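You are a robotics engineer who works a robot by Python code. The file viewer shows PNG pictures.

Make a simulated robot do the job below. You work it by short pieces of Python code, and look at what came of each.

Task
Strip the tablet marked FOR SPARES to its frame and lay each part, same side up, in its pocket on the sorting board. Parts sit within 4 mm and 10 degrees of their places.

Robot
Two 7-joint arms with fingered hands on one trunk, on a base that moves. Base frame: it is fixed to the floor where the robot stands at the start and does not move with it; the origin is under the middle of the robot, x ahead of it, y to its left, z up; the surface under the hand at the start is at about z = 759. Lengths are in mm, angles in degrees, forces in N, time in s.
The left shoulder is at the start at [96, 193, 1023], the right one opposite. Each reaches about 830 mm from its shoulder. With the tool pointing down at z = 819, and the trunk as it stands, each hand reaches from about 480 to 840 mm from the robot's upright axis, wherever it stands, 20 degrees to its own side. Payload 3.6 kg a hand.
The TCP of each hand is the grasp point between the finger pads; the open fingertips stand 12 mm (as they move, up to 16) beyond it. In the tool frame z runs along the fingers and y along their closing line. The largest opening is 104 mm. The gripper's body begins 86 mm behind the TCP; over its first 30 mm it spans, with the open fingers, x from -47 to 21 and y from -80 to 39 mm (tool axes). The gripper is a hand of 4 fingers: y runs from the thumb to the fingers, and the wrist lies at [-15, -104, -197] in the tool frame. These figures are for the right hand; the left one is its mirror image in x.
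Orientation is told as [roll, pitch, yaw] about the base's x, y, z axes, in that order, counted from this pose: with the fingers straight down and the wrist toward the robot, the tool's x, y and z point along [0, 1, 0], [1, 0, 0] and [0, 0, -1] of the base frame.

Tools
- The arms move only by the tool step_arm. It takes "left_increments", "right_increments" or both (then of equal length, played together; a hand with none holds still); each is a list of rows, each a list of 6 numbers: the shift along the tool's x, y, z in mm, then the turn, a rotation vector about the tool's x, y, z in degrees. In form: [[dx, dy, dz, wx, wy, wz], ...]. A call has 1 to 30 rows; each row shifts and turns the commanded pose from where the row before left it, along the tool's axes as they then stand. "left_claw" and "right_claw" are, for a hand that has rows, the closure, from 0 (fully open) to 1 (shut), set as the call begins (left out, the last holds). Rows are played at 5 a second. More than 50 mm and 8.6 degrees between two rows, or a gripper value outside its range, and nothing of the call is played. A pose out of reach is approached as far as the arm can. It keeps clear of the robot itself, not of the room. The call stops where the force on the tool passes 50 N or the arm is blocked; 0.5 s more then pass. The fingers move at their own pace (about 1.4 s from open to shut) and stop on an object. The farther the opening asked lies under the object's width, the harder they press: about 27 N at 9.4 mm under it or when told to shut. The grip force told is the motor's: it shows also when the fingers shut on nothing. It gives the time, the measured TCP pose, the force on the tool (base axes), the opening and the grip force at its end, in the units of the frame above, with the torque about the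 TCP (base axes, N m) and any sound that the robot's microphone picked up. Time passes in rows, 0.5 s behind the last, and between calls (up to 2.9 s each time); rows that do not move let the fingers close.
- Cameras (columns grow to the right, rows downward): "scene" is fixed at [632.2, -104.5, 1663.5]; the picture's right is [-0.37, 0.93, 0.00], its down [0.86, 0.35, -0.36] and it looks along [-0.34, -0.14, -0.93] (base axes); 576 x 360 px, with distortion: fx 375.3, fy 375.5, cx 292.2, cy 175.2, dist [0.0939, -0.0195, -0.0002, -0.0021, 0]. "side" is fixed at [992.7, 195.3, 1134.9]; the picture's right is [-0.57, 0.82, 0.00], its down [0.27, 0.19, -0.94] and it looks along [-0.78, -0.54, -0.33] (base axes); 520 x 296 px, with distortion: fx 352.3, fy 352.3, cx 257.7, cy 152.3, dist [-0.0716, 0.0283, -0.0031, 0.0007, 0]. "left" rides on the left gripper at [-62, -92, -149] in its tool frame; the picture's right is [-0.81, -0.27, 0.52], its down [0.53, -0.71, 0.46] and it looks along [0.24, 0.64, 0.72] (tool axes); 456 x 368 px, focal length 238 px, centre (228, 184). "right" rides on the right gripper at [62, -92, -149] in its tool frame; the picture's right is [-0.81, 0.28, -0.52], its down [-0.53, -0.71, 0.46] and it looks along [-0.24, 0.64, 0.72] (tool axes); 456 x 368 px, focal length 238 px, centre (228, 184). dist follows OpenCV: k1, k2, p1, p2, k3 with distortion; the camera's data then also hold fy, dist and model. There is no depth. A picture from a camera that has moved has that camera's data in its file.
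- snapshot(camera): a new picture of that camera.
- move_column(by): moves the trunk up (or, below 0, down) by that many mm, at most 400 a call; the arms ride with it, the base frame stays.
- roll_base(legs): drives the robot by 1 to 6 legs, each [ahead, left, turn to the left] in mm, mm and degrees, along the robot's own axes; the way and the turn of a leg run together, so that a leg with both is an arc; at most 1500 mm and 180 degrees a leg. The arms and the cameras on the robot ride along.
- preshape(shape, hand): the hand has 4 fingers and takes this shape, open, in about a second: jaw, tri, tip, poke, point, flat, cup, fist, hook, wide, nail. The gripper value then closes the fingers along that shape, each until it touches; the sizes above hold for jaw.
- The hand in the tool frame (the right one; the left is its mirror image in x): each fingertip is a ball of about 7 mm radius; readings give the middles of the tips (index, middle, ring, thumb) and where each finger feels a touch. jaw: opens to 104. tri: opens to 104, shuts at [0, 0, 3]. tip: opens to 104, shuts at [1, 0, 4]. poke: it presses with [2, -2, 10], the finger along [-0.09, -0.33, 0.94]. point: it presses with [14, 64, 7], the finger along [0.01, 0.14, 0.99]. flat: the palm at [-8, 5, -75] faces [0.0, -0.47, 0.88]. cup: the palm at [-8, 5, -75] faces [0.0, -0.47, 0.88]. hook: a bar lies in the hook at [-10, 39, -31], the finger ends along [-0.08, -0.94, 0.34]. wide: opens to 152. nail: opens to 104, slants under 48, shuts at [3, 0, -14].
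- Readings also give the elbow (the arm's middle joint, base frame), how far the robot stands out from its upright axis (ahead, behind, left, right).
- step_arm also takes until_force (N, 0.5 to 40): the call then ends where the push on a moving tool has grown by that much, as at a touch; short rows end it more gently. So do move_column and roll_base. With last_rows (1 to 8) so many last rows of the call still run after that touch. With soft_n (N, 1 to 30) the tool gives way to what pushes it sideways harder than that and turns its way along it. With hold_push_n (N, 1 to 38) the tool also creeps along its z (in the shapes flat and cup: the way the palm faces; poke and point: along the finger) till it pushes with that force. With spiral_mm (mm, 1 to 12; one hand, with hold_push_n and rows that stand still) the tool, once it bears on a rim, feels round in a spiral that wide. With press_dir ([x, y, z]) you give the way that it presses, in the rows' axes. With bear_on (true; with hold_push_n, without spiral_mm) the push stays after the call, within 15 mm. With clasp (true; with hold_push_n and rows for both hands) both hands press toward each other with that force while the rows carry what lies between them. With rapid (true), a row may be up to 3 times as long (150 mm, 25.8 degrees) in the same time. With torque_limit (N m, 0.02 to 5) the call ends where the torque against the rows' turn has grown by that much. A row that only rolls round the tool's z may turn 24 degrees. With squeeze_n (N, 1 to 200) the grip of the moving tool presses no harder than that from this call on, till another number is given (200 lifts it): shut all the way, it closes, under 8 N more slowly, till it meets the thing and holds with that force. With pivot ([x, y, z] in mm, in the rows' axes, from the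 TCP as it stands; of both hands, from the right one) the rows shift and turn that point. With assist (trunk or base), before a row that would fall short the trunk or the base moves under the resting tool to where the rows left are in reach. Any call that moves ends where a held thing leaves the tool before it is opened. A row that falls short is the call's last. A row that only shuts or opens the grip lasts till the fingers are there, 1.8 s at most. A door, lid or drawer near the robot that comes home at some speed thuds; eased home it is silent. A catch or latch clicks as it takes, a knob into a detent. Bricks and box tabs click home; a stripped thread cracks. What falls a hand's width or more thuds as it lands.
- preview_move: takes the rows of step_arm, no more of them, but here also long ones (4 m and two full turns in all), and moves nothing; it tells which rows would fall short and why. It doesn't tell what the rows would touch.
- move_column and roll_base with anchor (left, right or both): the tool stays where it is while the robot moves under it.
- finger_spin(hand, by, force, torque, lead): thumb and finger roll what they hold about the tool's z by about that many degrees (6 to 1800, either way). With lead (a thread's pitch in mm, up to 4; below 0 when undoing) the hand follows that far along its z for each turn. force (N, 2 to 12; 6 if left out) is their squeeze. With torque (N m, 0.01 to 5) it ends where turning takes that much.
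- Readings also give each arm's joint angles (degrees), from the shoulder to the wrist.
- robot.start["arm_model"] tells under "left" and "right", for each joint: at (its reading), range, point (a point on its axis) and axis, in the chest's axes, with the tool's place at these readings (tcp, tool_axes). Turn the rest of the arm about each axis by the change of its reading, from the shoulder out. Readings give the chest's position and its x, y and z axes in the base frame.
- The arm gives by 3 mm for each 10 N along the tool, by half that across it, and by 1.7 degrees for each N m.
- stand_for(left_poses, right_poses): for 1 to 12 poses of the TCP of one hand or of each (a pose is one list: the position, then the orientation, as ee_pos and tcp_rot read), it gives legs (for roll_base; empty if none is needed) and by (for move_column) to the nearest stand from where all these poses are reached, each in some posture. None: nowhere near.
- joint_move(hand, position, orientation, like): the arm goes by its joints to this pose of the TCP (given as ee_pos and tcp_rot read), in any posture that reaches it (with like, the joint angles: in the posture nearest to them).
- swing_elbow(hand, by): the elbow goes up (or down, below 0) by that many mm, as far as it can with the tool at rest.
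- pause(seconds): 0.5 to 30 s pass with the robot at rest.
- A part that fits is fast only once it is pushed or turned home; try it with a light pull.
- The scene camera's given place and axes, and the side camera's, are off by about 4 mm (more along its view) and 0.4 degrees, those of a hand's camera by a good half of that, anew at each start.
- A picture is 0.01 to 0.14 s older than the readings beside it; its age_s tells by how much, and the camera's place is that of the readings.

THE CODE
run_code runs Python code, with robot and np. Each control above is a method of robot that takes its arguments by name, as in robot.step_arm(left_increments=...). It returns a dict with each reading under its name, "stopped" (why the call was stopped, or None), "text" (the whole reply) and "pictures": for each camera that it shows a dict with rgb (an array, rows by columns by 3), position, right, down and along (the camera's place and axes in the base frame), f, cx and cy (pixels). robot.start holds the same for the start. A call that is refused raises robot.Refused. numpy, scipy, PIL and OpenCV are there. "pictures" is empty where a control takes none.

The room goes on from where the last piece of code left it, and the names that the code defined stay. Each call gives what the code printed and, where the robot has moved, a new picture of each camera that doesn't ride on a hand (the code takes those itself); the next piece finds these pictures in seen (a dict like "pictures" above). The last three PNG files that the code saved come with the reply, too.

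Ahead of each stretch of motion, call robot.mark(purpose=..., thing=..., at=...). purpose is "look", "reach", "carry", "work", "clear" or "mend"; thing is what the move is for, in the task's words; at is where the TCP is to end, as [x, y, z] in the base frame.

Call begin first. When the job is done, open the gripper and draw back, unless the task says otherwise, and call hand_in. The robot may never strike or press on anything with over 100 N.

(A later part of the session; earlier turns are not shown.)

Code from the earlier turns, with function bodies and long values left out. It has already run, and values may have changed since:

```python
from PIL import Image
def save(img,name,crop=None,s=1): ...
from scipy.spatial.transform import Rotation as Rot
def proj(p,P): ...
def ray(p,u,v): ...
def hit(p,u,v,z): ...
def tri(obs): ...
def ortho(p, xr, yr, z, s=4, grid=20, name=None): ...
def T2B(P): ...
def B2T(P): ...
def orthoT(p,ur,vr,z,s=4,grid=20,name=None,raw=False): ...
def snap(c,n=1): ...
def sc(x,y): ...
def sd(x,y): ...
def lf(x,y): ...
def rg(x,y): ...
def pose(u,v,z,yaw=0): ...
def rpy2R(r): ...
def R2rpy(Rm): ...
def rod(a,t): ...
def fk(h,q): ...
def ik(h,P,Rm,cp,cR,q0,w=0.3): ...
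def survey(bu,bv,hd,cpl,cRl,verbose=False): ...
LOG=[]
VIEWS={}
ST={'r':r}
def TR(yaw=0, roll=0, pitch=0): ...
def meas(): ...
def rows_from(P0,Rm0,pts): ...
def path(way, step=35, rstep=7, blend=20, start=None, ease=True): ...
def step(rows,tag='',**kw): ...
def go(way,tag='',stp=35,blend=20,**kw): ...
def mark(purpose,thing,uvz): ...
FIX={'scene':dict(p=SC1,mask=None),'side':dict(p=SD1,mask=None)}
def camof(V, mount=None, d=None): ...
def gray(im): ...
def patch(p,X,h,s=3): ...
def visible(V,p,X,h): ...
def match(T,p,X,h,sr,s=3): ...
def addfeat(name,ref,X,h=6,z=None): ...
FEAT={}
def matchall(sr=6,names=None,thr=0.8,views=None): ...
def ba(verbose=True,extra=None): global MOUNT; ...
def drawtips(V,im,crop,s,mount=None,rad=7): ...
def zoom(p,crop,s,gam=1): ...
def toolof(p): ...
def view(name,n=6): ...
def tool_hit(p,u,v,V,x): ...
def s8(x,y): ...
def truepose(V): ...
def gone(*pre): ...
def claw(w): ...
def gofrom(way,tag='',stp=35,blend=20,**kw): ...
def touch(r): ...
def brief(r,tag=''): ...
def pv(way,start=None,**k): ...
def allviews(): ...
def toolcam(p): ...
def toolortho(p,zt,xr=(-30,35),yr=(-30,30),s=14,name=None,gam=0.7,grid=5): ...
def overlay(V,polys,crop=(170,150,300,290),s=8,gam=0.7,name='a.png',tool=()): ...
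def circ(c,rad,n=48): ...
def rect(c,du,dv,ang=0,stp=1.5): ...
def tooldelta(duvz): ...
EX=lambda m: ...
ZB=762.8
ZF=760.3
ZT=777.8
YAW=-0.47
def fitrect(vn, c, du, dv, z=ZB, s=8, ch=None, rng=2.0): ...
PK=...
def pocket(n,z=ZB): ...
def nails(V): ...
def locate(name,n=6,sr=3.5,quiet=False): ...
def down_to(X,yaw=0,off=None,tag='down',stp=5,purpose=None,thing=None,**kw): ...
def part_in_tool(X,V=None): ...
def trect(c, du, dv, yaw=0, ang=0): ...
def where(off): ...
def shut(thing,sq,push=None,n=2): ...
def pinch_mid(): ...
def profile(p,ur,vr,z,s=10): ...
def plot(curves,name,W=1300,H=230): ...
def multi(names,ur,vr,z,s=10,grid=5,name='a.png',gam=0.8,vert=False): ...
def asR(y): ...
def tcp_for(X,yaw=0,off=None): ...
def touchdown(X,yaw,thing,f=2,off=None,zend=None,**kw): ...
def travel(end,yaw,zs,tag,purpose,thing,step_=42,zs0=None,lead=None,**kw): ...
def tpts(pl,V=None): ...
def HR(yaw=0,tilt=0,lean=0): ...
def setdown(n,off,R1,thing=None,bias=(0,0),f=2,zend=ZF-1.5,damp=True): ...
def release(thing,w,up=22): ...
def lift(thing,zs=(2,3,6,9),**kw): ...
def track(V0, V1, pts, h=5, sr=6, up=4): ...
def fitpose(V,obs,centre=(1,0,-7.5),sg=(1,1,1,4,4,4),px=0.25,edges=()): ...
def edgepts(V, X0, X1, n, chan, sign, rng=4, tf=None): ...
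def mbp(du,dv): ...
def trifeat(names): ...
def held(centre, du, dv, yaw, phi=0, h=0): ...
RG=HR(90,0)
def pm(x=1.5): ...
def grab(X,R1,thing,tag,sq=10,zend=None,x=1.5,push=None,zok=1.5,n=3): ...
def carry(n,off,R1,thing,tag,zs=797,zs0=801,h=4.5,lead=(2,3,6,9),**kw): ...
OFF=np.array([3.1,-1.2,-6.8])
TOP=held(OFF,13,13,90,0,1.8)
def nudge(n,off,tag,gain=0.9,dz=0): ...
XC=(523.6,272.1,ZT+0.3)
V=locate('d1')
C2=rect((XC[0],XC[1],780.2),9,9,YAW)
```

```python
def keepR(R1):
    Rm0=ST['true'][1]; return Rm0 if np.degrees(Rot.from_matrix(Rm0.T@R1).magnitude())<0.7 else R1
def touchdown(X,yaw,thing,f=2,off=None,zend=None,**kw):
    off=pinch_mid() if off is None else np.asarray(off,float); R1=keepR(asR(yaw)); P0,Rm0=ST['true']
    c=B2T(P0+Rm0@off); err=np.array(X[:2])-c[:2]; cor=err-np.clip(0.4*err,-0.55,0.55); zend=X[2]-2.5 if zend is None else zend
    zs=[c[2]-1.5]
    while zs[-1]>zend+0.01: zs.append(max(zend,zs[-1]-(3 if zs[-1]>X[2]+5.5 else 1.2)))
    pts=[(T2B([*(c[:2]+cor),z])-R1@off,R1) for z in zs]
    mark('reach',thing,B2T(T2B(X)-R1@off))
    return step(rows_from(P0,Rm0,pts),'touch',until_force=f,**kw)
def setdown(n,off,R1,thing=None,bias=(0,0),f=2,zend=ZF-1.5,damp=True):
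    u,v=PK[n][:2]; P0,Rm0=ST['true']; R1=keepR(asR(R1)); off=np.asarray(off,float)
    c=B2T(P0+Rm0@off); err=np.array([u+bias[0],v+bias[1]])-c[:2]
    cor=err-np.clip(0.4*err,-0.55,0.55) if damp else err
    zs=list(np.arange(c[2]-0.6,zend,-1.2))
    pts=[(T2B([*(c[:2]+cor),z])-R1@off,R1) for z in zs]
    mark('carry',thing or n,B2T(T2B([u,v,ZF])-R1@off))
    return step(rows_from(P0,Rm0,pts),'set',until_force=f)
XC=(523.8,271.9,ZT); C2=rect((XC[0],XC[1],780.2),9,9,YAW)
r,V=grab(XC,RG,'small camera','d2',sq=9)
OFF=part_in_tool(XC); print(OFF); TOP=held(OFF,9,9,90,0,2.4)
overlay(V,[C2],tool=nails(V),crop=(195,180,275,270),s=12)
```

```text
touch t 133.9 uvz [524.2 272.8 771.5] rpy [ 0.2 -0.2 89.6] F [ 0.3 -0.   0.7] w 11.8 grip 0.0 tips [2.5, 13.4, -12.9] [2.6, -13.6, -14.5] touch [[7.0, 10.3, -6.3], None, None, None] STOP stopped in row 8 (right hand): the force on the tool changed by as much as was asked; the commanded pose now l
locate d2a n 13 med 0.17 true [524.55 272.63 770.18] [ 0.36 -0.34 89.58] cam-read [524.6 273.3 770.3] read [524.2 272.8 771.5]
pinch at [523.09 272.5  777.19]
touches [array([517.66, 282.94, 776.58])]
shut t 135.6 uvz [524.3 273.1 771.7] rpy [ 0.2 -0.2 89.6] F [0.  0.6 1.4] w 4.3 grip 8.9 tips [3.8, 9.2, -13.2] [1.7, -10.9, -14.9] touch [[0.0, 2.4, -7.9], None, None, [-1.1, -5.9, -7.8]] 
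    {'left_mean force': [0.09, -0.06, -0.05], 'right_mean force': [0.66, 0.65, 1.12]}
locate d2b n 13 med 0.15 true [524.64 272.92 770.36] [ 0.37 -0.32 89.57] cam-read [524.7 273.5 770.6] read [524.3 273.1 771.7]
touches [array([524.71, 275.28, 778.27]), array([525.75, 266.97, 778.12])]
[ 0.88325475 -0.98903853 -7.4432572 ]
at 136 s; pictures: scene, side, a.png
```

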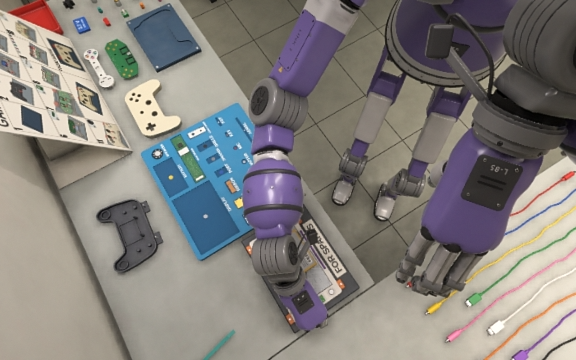

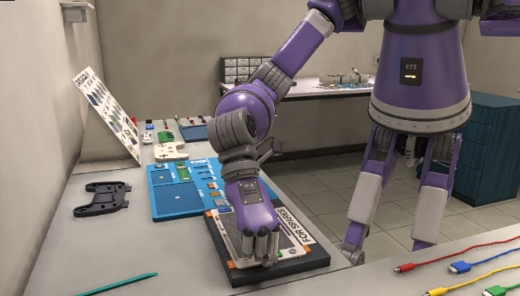

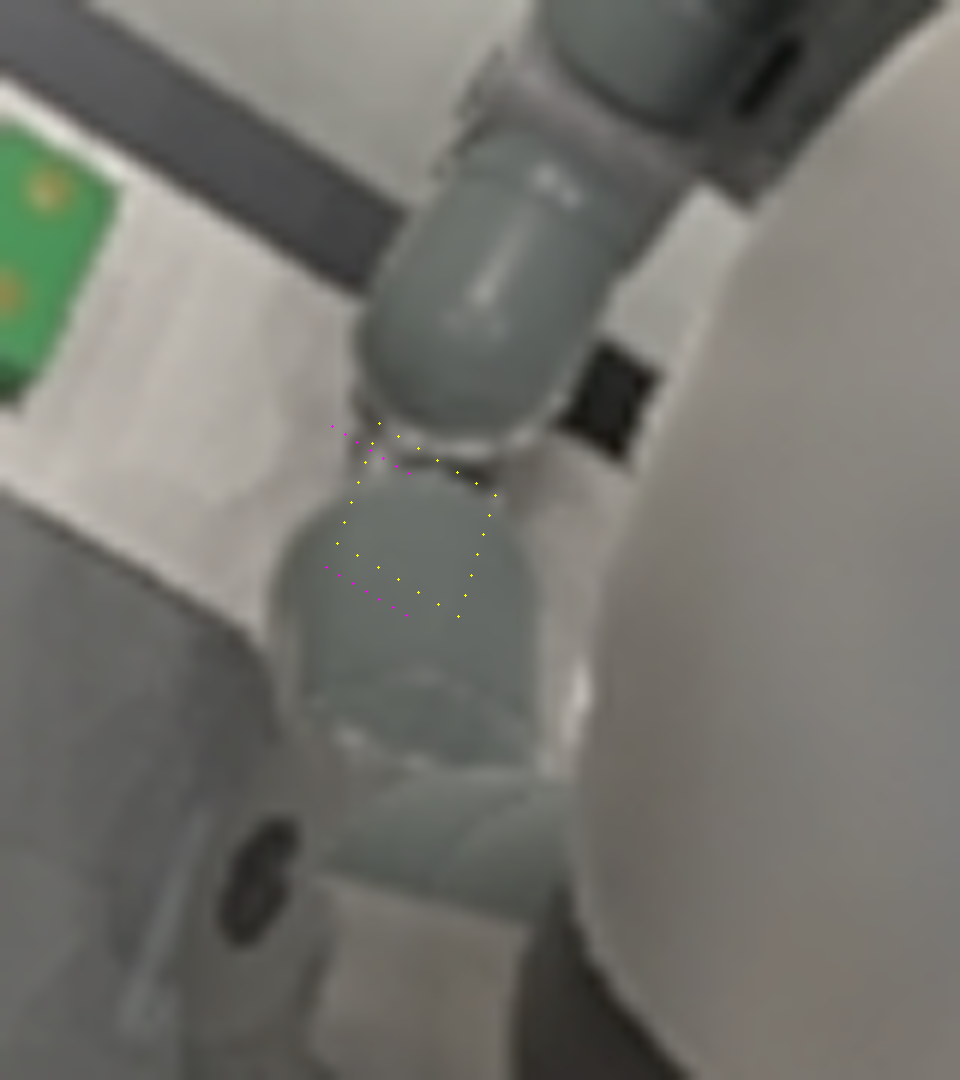

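```python
r,V=carry('cam2',OFF,RG,'small camera','d3')
overlay(V,[pocket('cam2')],tool=[TOP],crop=(195,180,275,270),s=12)
Image.fromarray(np.hstack([toolortho(VIEWS[k]['p'],OFF[2]-2.4,(-12,16),(-14,14),24) for k in ['d2b','d3']])).save('c.png')
```

```text
carry t 138.9 uvz [473.6 -22.5 761.5] rpy [ 0.2  0.2 89.6] F [0.7 0.6 0.7] w 3.8 grip 8.7 tips [3.5, 8.3, -14.2] [2.9, -11.9, -15.3] touch [[-1.8, 3.5, -8.5], None, None, [-1.1, -6.1, -8.1]] 
locate d3 n 18 med 0.24 true [472.68 -22.3  761.84] [ 0.18  0.26 89.67] cam-read [471.9 -23.2 762.2] read [473.6 -22.5 761.5]
[471.81 -23.25 769.29] (470.25, -22.5, 11.6, 11.6)
at 139 s; pictures: scene, side, a.png, c.png
```

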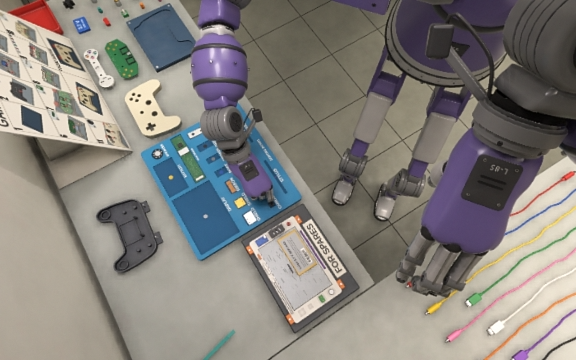

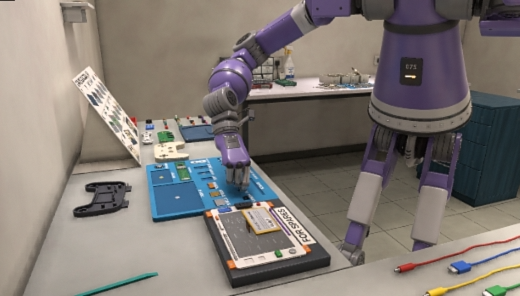

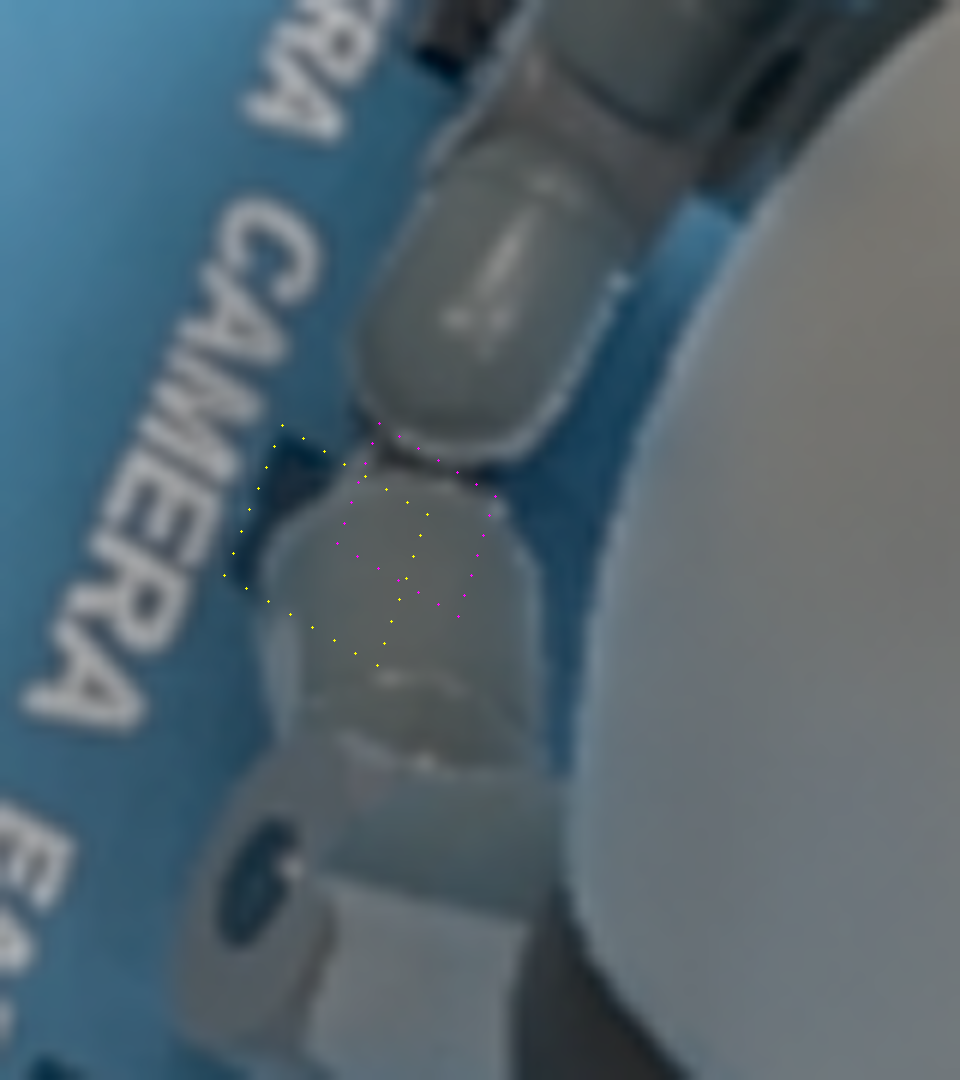

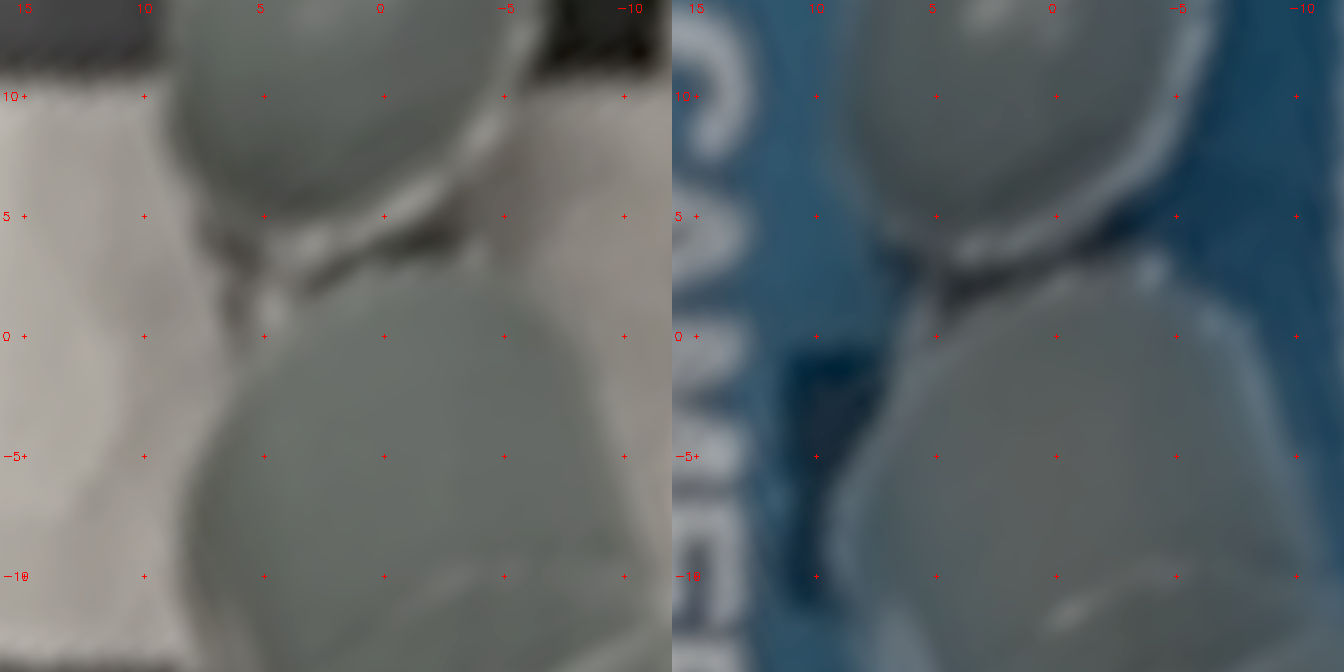

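```python
import inspect
print(OFF, where(OFF), ST.keys())
```

```text
[ 0.88325475 -0.98903853 -7.4432572 ] [471.81 -23.25 769.29] dict_keys(['r', 'pv', 'true', 'V'])
at 139 s; pictures: none, as the robot has not moved
```

```python
r=setdown('cam2',OFF,RG,'small camera')
V=locate('d4'); V['skip']=True; print(where(OFF),PK['cam2'])
overlay(V,[pocket('cam2')],tool=[TOP],crop=(190,170,290,270),s=9,name='a.png');
```

```text
set t 141.1 uvz [471.6 -20.4 754. ] rpy [ 0.2  0.3 89.6] F [0.6 0.7 0. ] w 4.4 grip 9.0 tips [3.9, 8.0, -12.8] [2.3, -11.7, -15.4] touch [[-0.6, 3.7, -8.1], None, None, [-0.4, -5.8, -8.7]] STOP stopped in row 8 (right hand): the force on the tool changed by as much as was asked; the commanded pose now l
locate d4 n 19 med 0.2 true [470.62 -20.68 755.25] [ 0.16  0.29 89.69] cam-read [470.9 -20.7 755.8] read [471.6 -20.4 754. ]
[469.75 -21.62 762.7 ] (470.25, -22.5, 11.6, 11.6)
at 141 s; pictures: scene, side, a.png
```

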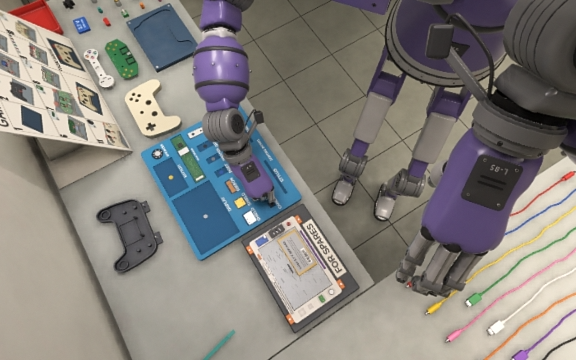

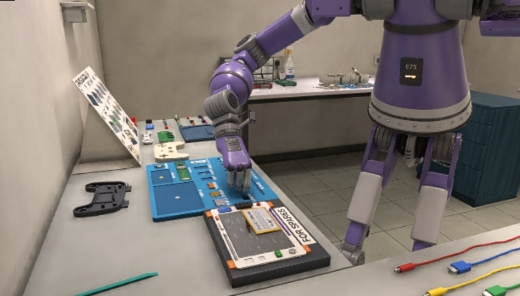

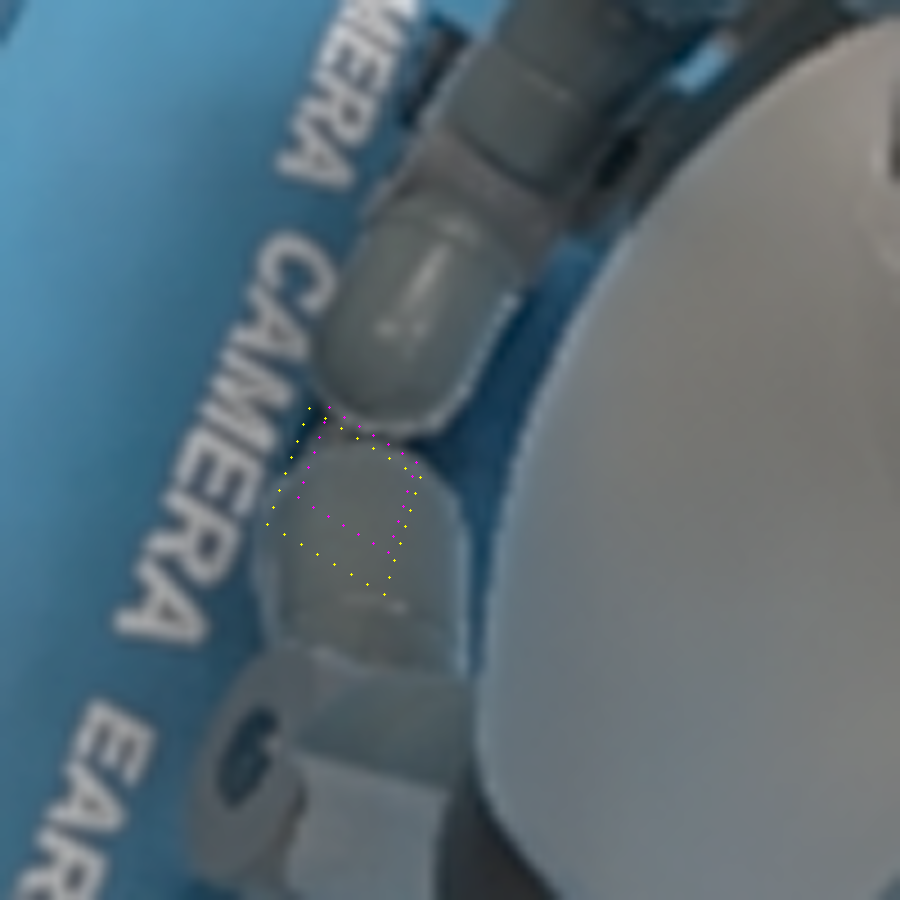

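```python
gone('d_cam2')
r=release('small camera',11)
V=locate('d5')
multi(['d5'],(455,490),(-45,0),ZB,s=16,name='a.png')
overlay(V,[pocket('cam2')],crop=(190,170,300,290),s=8,name='b.png');
```

```text
release t 143.0 uvz [471.1 -21.1 778.8] rpy [ 0.1  0.3 89.6] F [-0.3  0.6  0.4] w 10.8 grip 0.1 tips [2.8, 13.1, -13.3] [1.1, -13.4, -15.0] touch None 
locate d5 n 22 med 0.13 true [471.34 -21.01 778.36] [ 0.15  0.35 89.65] cam-read [471.1 -22.1 777.6] read [471.1 -21.1 778.8]
at 143 s; pictures: scene, side, a.png, b.png
```

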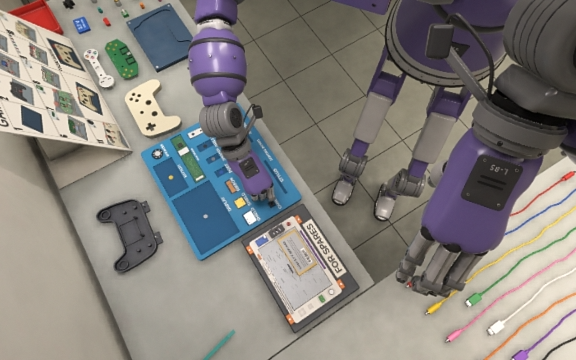

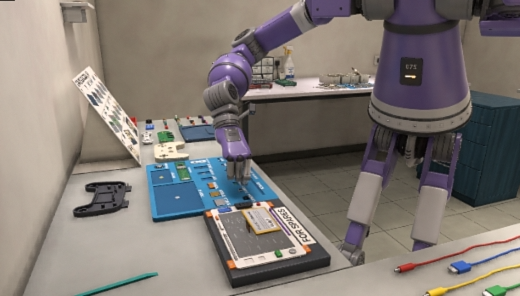

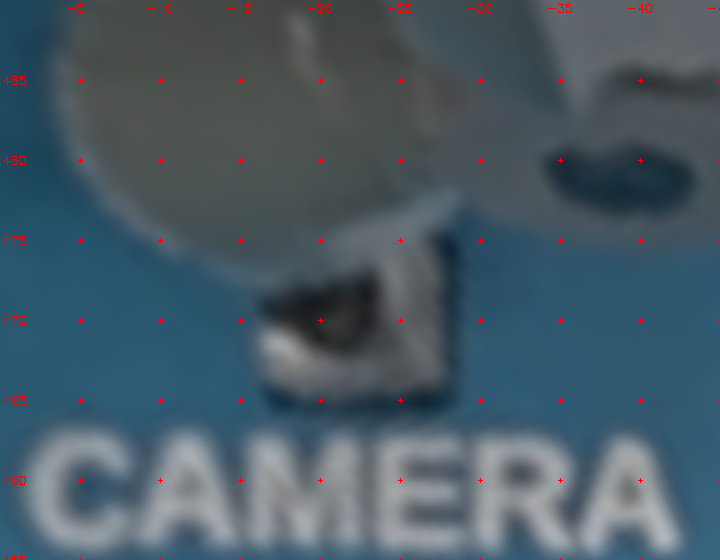

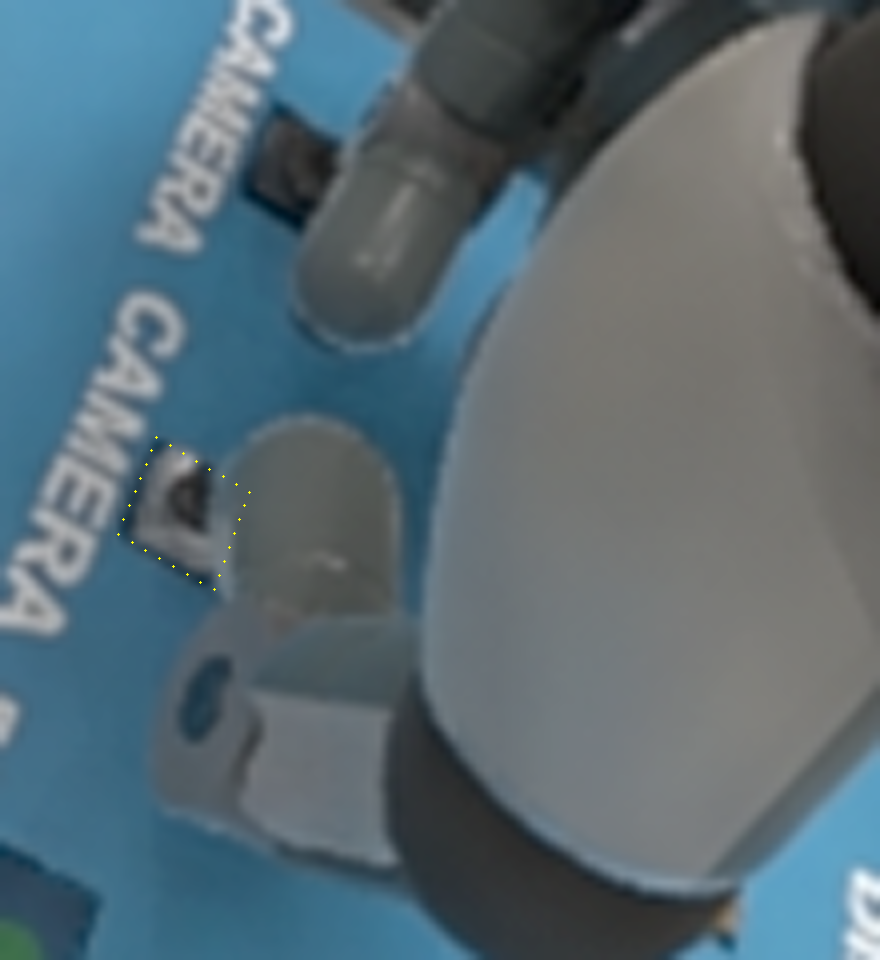

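```python
print(list(VIEWS.keys()))
FIX['scene2']=dict(p=snap('scene',6),d=FIX['scene']['d'])
FIX['side2']=dict(p=snap('side',6),d=FIX['side']['d'])
for k in VIEWS:
    V=VIEWS[k]
    uv=proj(camof(V),T2B([469.5,272.5,780]))
    if 0<uv[0]<456 and 0<uv[1]<368: print(k,np.round(uv),np.round(np.linalg.norm(camof(V)['position']-T2B([469.5,272.5,780]))) if 'position' in camof(V) else '',end='; ')
multi(['scene2','side2'],(420,590),(60,310),ZT+2,s=4,grid=20,name='a.png')
print({k:np.round(FEAT[k]['X'],1) for k in ['ear','mot','mic','usb','grille','key1','li'] if k in FEAT})
```

```text
['start', 'v1', 'v2', 'v3', 's1', 's2', 's3', 's4', 's5', 's6', 's7', 's8', 'r1', 'r2', 'r3', 'r4', 'r5', 'r6', 'r7', 'r8', 'r9', 'r10', 'r11', 'h1', 'h2', 'h3', 'h4', 'h5', 'h6', 'a1', 'a2', 'a3', 'a4', 'g1', 'g2', 'g3', 'g4', 'g5', 'g6', 'g7', 'g8', 'g9', 'g10', 'g11', 'm1', 'm2', 'm3', 'm4', 'm5', 'm6', 'm7', 'l1', 'l2', 'l3', 'l4', 'l5', 'l6', 'c1', 'c2a', 'c2b', 'c3', 'c4', 'c5', 'c6', 'd1', 'd2a', 'd2b', 'd3', 'd4', 'd5']
start [33. 53.] 532.0; v2 [ 43. 214.] 249.0; v3 [157. 229.] 193.0; s1 [171. 217.] 168.0; s2 [175. 210.] 163.0; s3 [175. 210.] 163.0; s4 [162. 226.] 191.0; h1 [102. 295.] 153.0; h2 [109. 290.] 144.0; h3 [108. 291.] 145.0; a1 [ 70. 338.] 150.0; a2 [ 70. 341.] 140.0; a3 [ 71. 341.] 140.0; a4 [ 68. 339.] 159.0; g1 [181. 114.] 235.0; g2 [184. 113.] 233.0; g3 [ 61. 285.] 147.0; g4 [ 59. 285.] 135.0; g5 [ 66. 283.] 130.0; g6 [ 66. 284.] 133.0; g7 [ 65. 284.] 132.0; g8 [ 65. 290.] 151.0; m1 [193. 102.] 259.0; m2 [199.  98.] 254.0; m3 [199.  98.] 253.0; m4 [188. 113.] 268.0; l1 [145. 187.] 184.0; l2 [149. 178.] 174.0; l3 [148. 178.] 174.0; c1 [133. 181.] 183.0; c2a [133. 163.] 169.0; c2b [132. 163.] 169.0; c3 [278.  68.] 368.0; c4 [282.  67.] 368.0; c5 [282.  67.] 368.0; c6 [270.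  80.] 377.0; d1 [161. 190.] 176.0; d2a [165. 183.] 168.0; d2b [165. 183.] 168.0; d3 [284.  58.] 413.0; d4 [288.  56.] 410.0; d5 [277.  68.] 418.0; {'ear': array([493.8, 273.2, 781.8]), 'mot': array([469.7, 274.7, 773.8]), 'mic': array([464.7,  91.7, 781.6]), 'usb': array([529. ,  87.6, 781.1]), 'grille': array([498.3,  91. , 785.2]), 'key1': array([564.8, 119.1, 778. ])}
at 143 s; pictures: a.png
```

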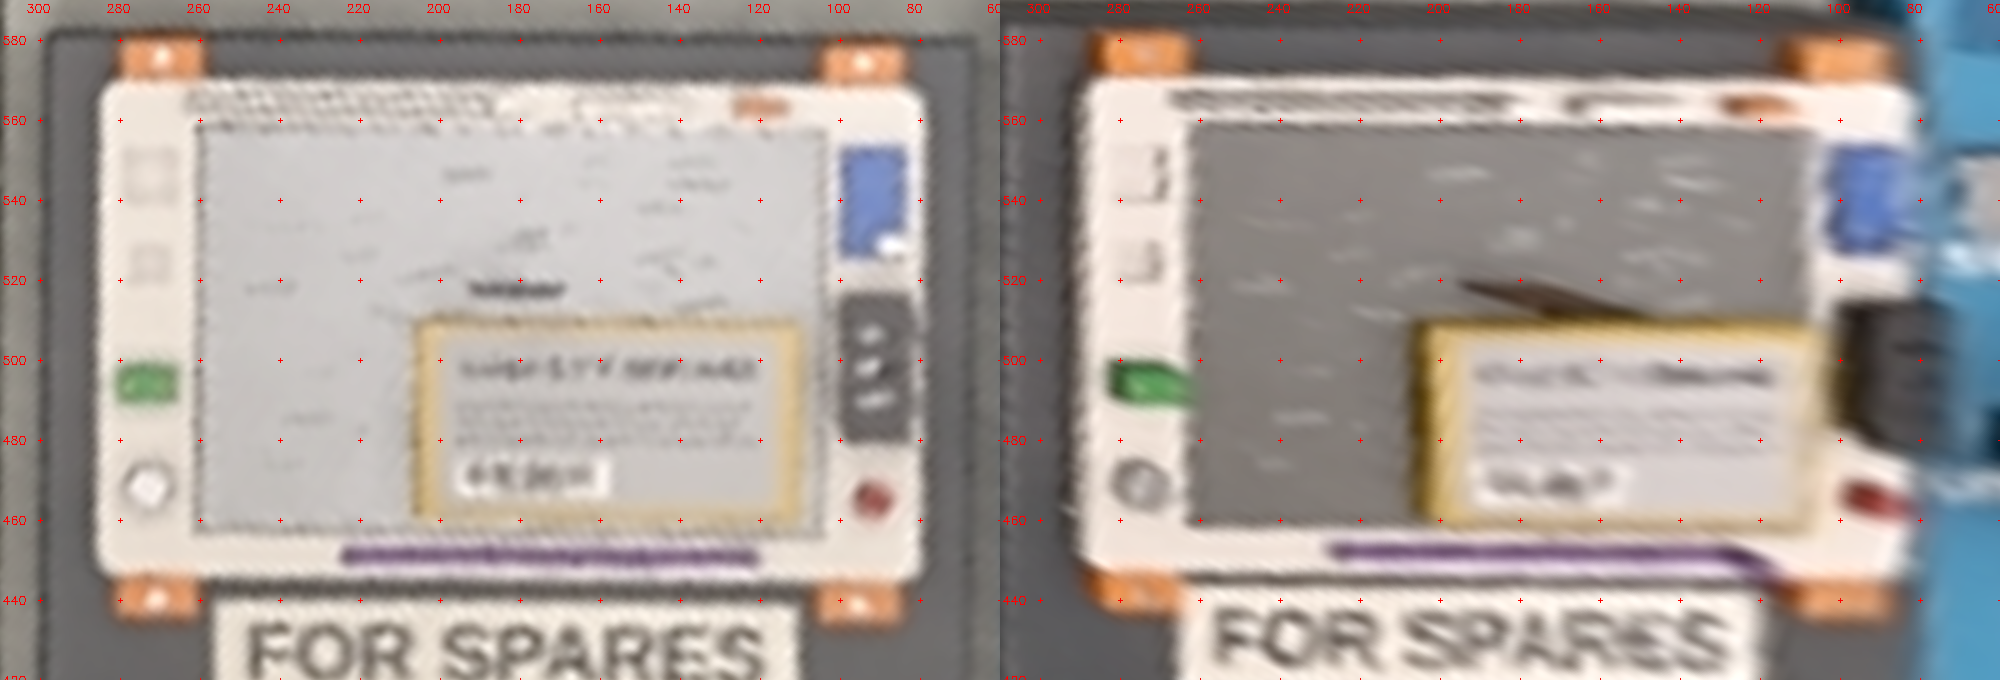

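```python
multi(['s2','h2','g5','d1'],(457,483),(260,286),ZT+0.5,s=14,name='a.png')
multi(['s2','h2','g5','d1'],(457,483),(260,286),ZT+2.5,s=14,name='b.png')
multi(['scene2','side2'],(457,483),(260,286),ZT+2.5,s=14,name='c.png')
```

```text
at 143 s; pictures: a.png, b.png, c.png
```

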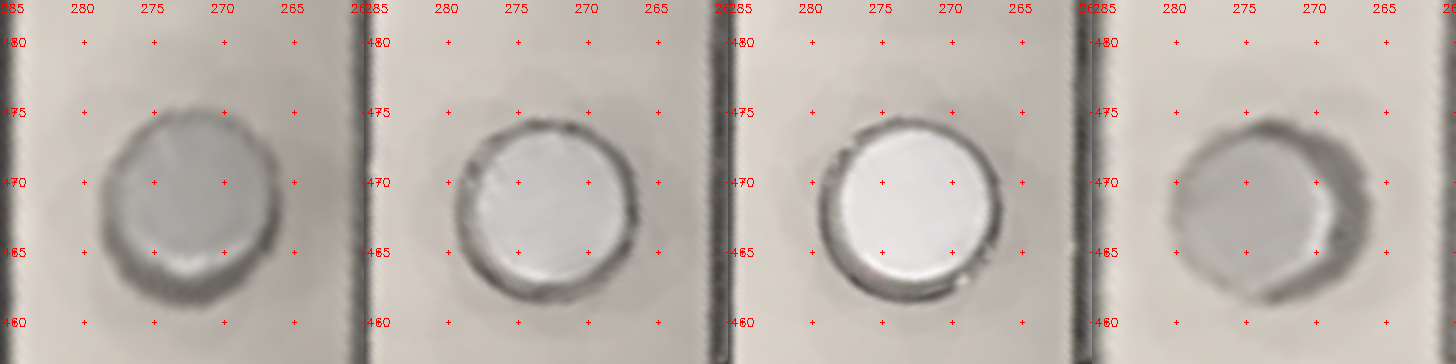

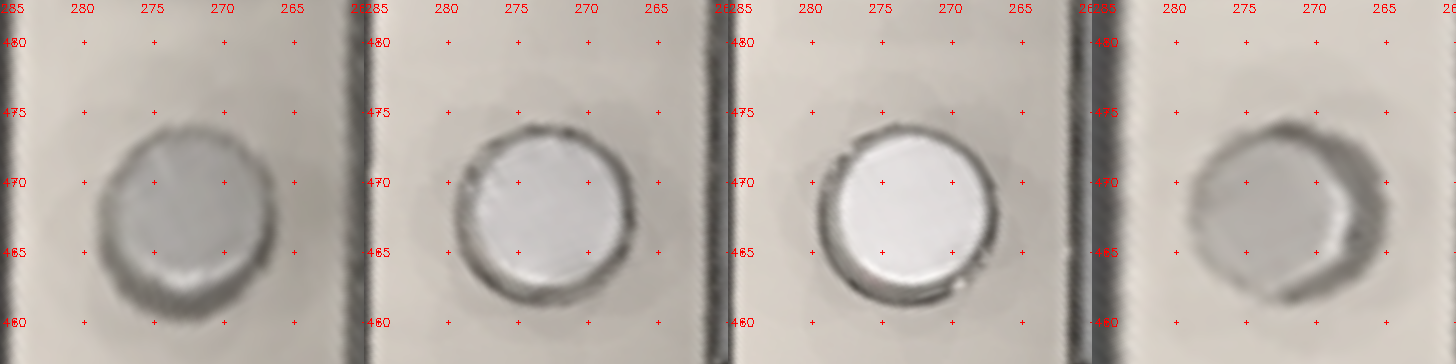

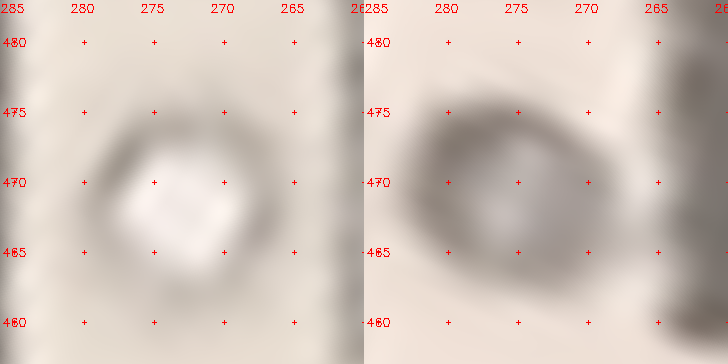

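```python
for tag,rows,kw,r in LOG:
    t=touch(r)
    if t and tag in('shut','lift','carry'): print(tag,round(r['t'],1),t)
```

```text
shut 15.5 [[2.0, 13.2, -9.9], None, None, [2.7, -14.0, -8.4]]
lift 16.7 [[2.0, 11.8, -7.8], None, None, [2.9, -15.1, -8.5]]
carry 20.2 [[2.4, 12.7, -7.0], None, None, [1.5, -14.3, -7.1]]
shut 31.0 [[-0.2, 2.6, -7.6], None, None, [-1.6, -7.1, -8.6]]
shut 36.8 [[3.9, 5.9, -8.7], None, None, None]
lift 38.2 [[2.6, 3.3, -9.2], None, None, [5.2, -6.5, -9.1]]
carry 40.0 [[2.4, 3.1, -9.3], None, None, [4.1, -6.8, -8.7]]
shut 48.4 [[-0.2, 11.2, -8.0], None, None, [0.4, -12.0, -8.3]]
carry 51.3 [[-1.1, 10.7, -7.2], None, None, [-1.3, -11.7, -6.5]]
shut 75.9 [[0.1, 11.3, -7.5], None, None, [-0.2, -12.4, -7.5]]
lift 77.1 [[0.3, 10.8, -7.9], None, None, [0.2, -11.7, -8.4]]
carry 79.1 [[0.1, 9.6, -8.1], None, None, [0.2, -12.2, -7.6]]
shut 90.5 [[-1.1, 8.3, -7.8], None, None, [-0.9, -8.4, -7.9]]
lift 91.8 [[-1.0, 7.5, -7.0], None, None, [0.1, -8.5, -7.8]]
carry 95.1 [[-0.8, 6.9, -6.6], None, None, [-1.0, -8.2, -6.4]]
shut 106.1 [[0.7, 7.3, -6.5], None, None, [-1.5, -9.3, -6.9]]
carry 110.5 [[0.8, 6.0, -7.1], None, None, [0.0, -10.4, -7.3]]
shut 122.4 [[1.6, 4.9, -7.7], None, None, [0.9, -8.3, -7.3]]
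carry 125.5 [[-0.8, 5.4, -6.9], None, None, [-0.8, -7.4, -7.4]]
shut 135.6 [[0.0, 2.4, -7.9], None, None, [-1.1, -5.9, -7.8]]
carry 138.9 [[-1.8, 3.5, -8.5], None, None, [-1.1, -6.1, -8.1]]
at 143 s; pictures: none, as the robot has not moved
```

```python
MOT=np.array([468.1,272.8,ZT])
r=travel(tcp_for(MOT+[0,0,9],RG,pm(2.3)),RG,803,'to motor','reach','motor',zs0=797,right_claw=claw(15))
V=locate('e1'); print(where(pm(2.3)))
overlay(V,[circ(MOT+[0,0,2.7],6)] if len(inspect.signature(circ).parameters)>=2 else [],tool=nails(V),crop=(190,170,300,290),s=8,name='a.png');
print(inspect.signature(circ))
```

```text
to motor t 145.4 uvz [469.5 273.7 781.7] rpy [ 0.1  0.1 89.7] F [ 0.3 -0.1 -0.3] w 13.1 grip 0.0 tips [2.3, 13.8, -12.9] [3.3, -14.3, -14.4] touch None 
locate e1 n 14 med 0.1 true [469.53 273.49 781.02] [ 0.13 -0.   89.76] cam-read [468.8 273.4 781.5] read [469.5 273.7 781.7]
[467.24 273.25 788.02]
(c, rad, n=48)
at 145 s; pictures: scene, side, a.png
```

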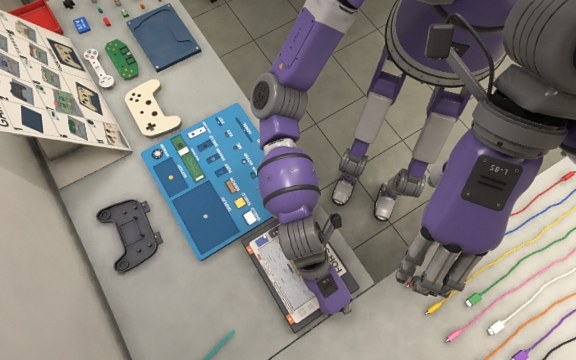

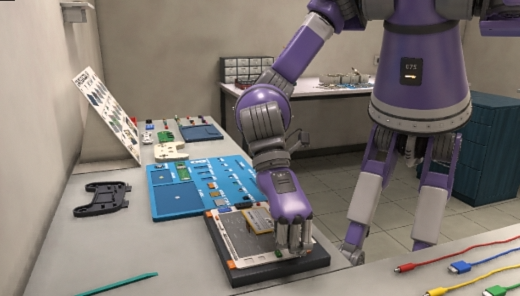

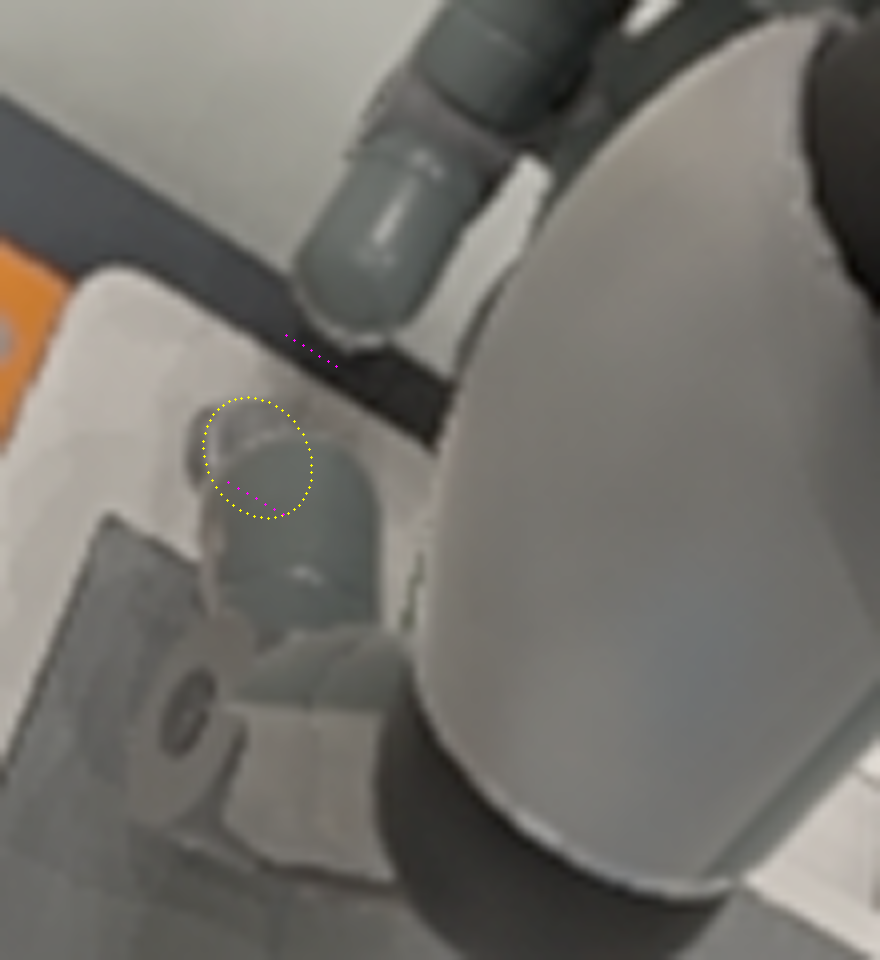

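```python
r,V=grab(MOT,RG,'motor','e2',sq=10,x=2.3)
OFF=part_in_tool(MOT); print(OFF)
overlay(V,[circ(MOT+[0,0,2.7],6)],tool=nails(V),crop=(190,170,300,290),s=8,name='a.png');
```

```text
touch t 147.6 uvz [470.4 272.8 770. ] rpy [ 0.1  0.  89.8] F [-0.2 -0.5  1. ] w 14.4 grip 0.1 tips [3.5, 15.3, -13.6] [3.3, -14.3, -14.4] touch [None, None, None, [3.5, -15.7, -6.7]] STOP stopped in row 8 (right hand): the force on the tool changed by as much as was asked; the commanded pose now l
locate e2a n 14 med 0.11 true [470.17 272.71 770.22] [ 2.100e-01 -8.000e-02  8.976e+01] cam-read [471.  273.7 770.3] read [470.4 272.8 770. ]
pinch at [467.9  273.21 777.23]
touches [array([466.63, 257.01, 776.91])]
shut t 149.2 uvz [470.7 273.3 770.5] rpy [ 0.1  0.  89.8] F [-0.5  1.6  1.1] w 6.2 grip 8.1 tips [4.1, 10.4, -13.5] [2.7, -12.0, -14.9] touch [[2.8, 4.6, -8.1], None, None, [3.0, -5.9, -7.8]] 
    {'left_mean force': [0.15, 0.08, 0.2], 'right_mean force': [0.83, 0.88, 0.56]}
locate e2b n 14 med 0.11 true [470.39 273.17 770.82] [ 0.15 -0.09 89.72] cam-read [471.2 274.2 770.8] read [470.7 273.3 770.5]
touches [array([467.63, 277.78, 778.94]), array([467.38, 267.28, 778.62])]
[ 2.30737469 -0.37494086 -6.97265192]
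at 149 s; pictures: scene, side, a.png
```

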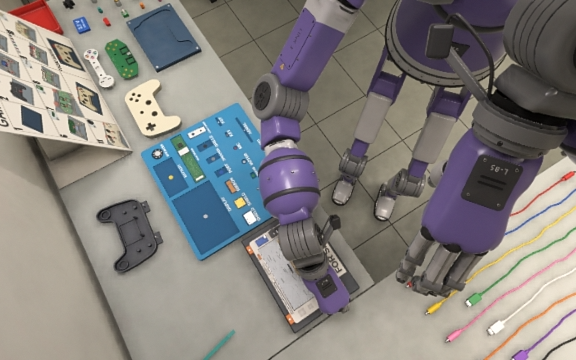

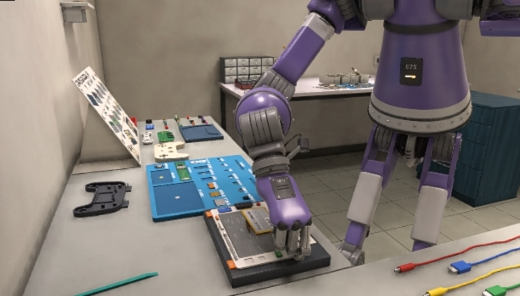

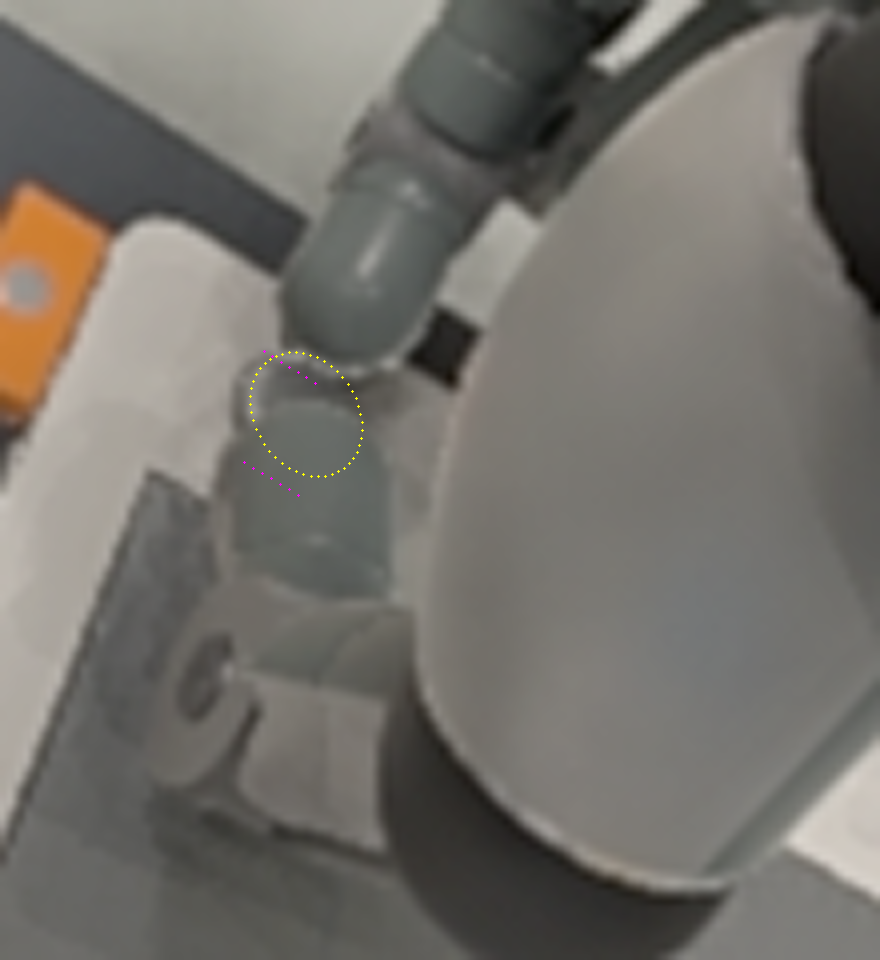

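```python
gone('mot')
TOP=np.array([part_in_tool(x) for x in circ(MOT+[0,0,2.7],6)])
r,V=carry('mot',OFF,RG,'motor','e3')
overlay(V,[pocket('mot')],tool=[TOP],crop=(190,170,300,290),s=8,name='a.png');
multi(['e3'],(450,490),(-135,-90),ZB,s=14,name='b.png')
```

```text
carry t 153.0 uvz [ 470.8 -113.3  759.9] rpy [-0.2 -0.1 89.7] F [0.1 0.3 0.2] w 6.2 grip 10.2 tips [4.8, 8.8, -12.8] [2.7, -12.0, -14.9] touch [[4.1, 4.2, -7.1], None, None, [3.3, -8.1, -8.0]] 
locate e3 n 17 med 0.18 true [ 471.04 -113.52  760.32] [-0.09 -0.1  89.66] cam-read [ 469.6 -114.1  759.9] read [ 470.8 -113.3  759.9]
[ 468.72 -113.89  767.29] (469.4, -114.4, 14.4, 14.4)
at 153 s; pictures: scene, side, a.png, b.png
```

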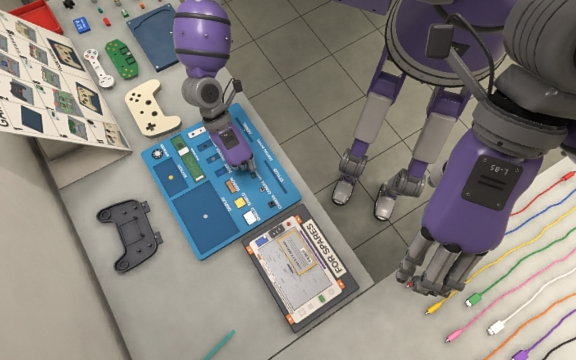

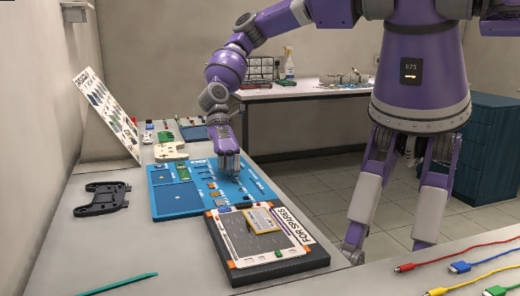

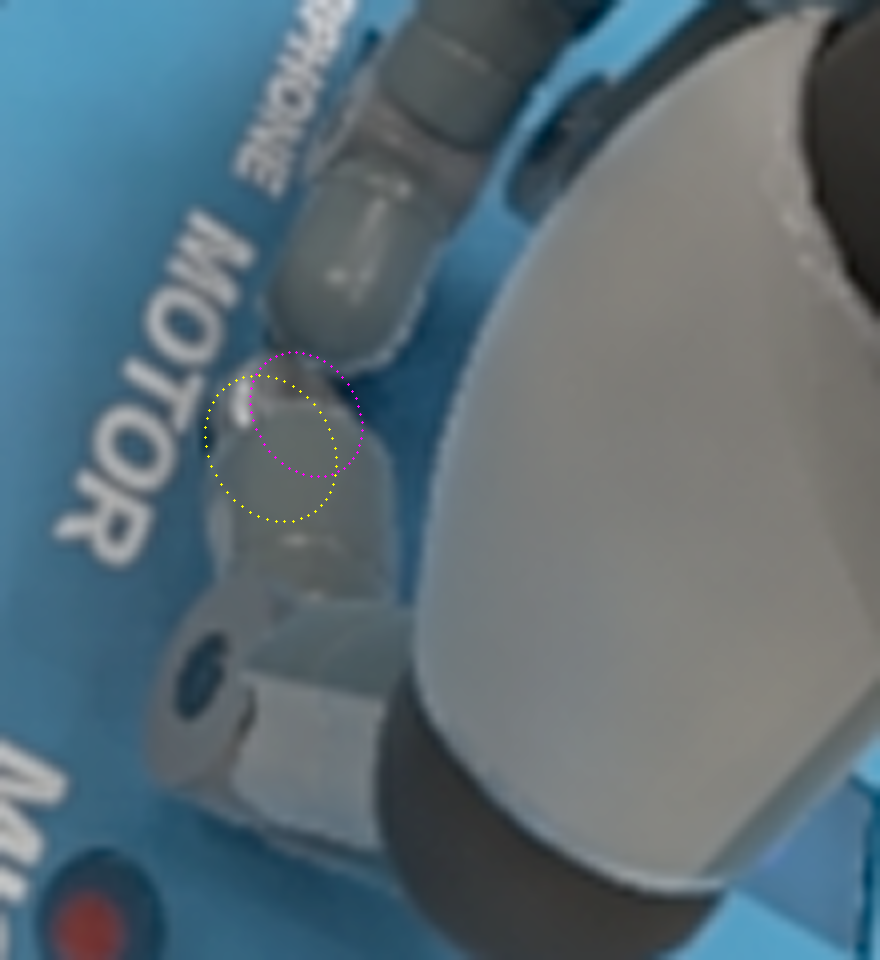

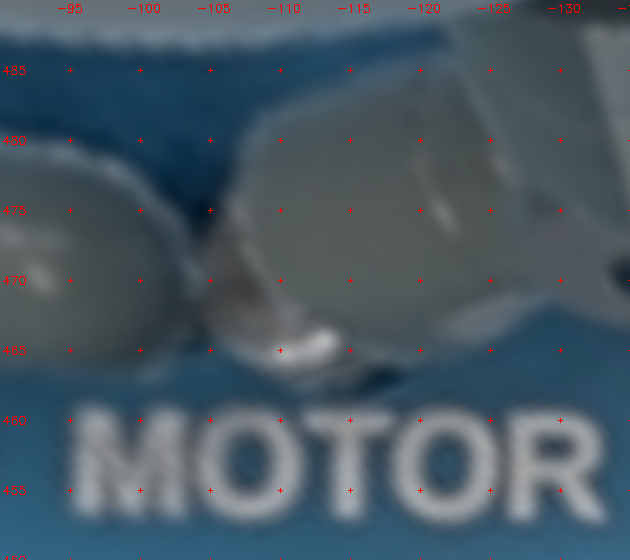

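```python
ims=[toolortho(VIEWS[k]['p'],-9.7,(-10,15),(-12,12),s=28) for k in ('e2b','e3')]
Image.fromarray(np.hstack(ims)).save('a.png')
```

```text
at 153 s; pictures: a.png
```

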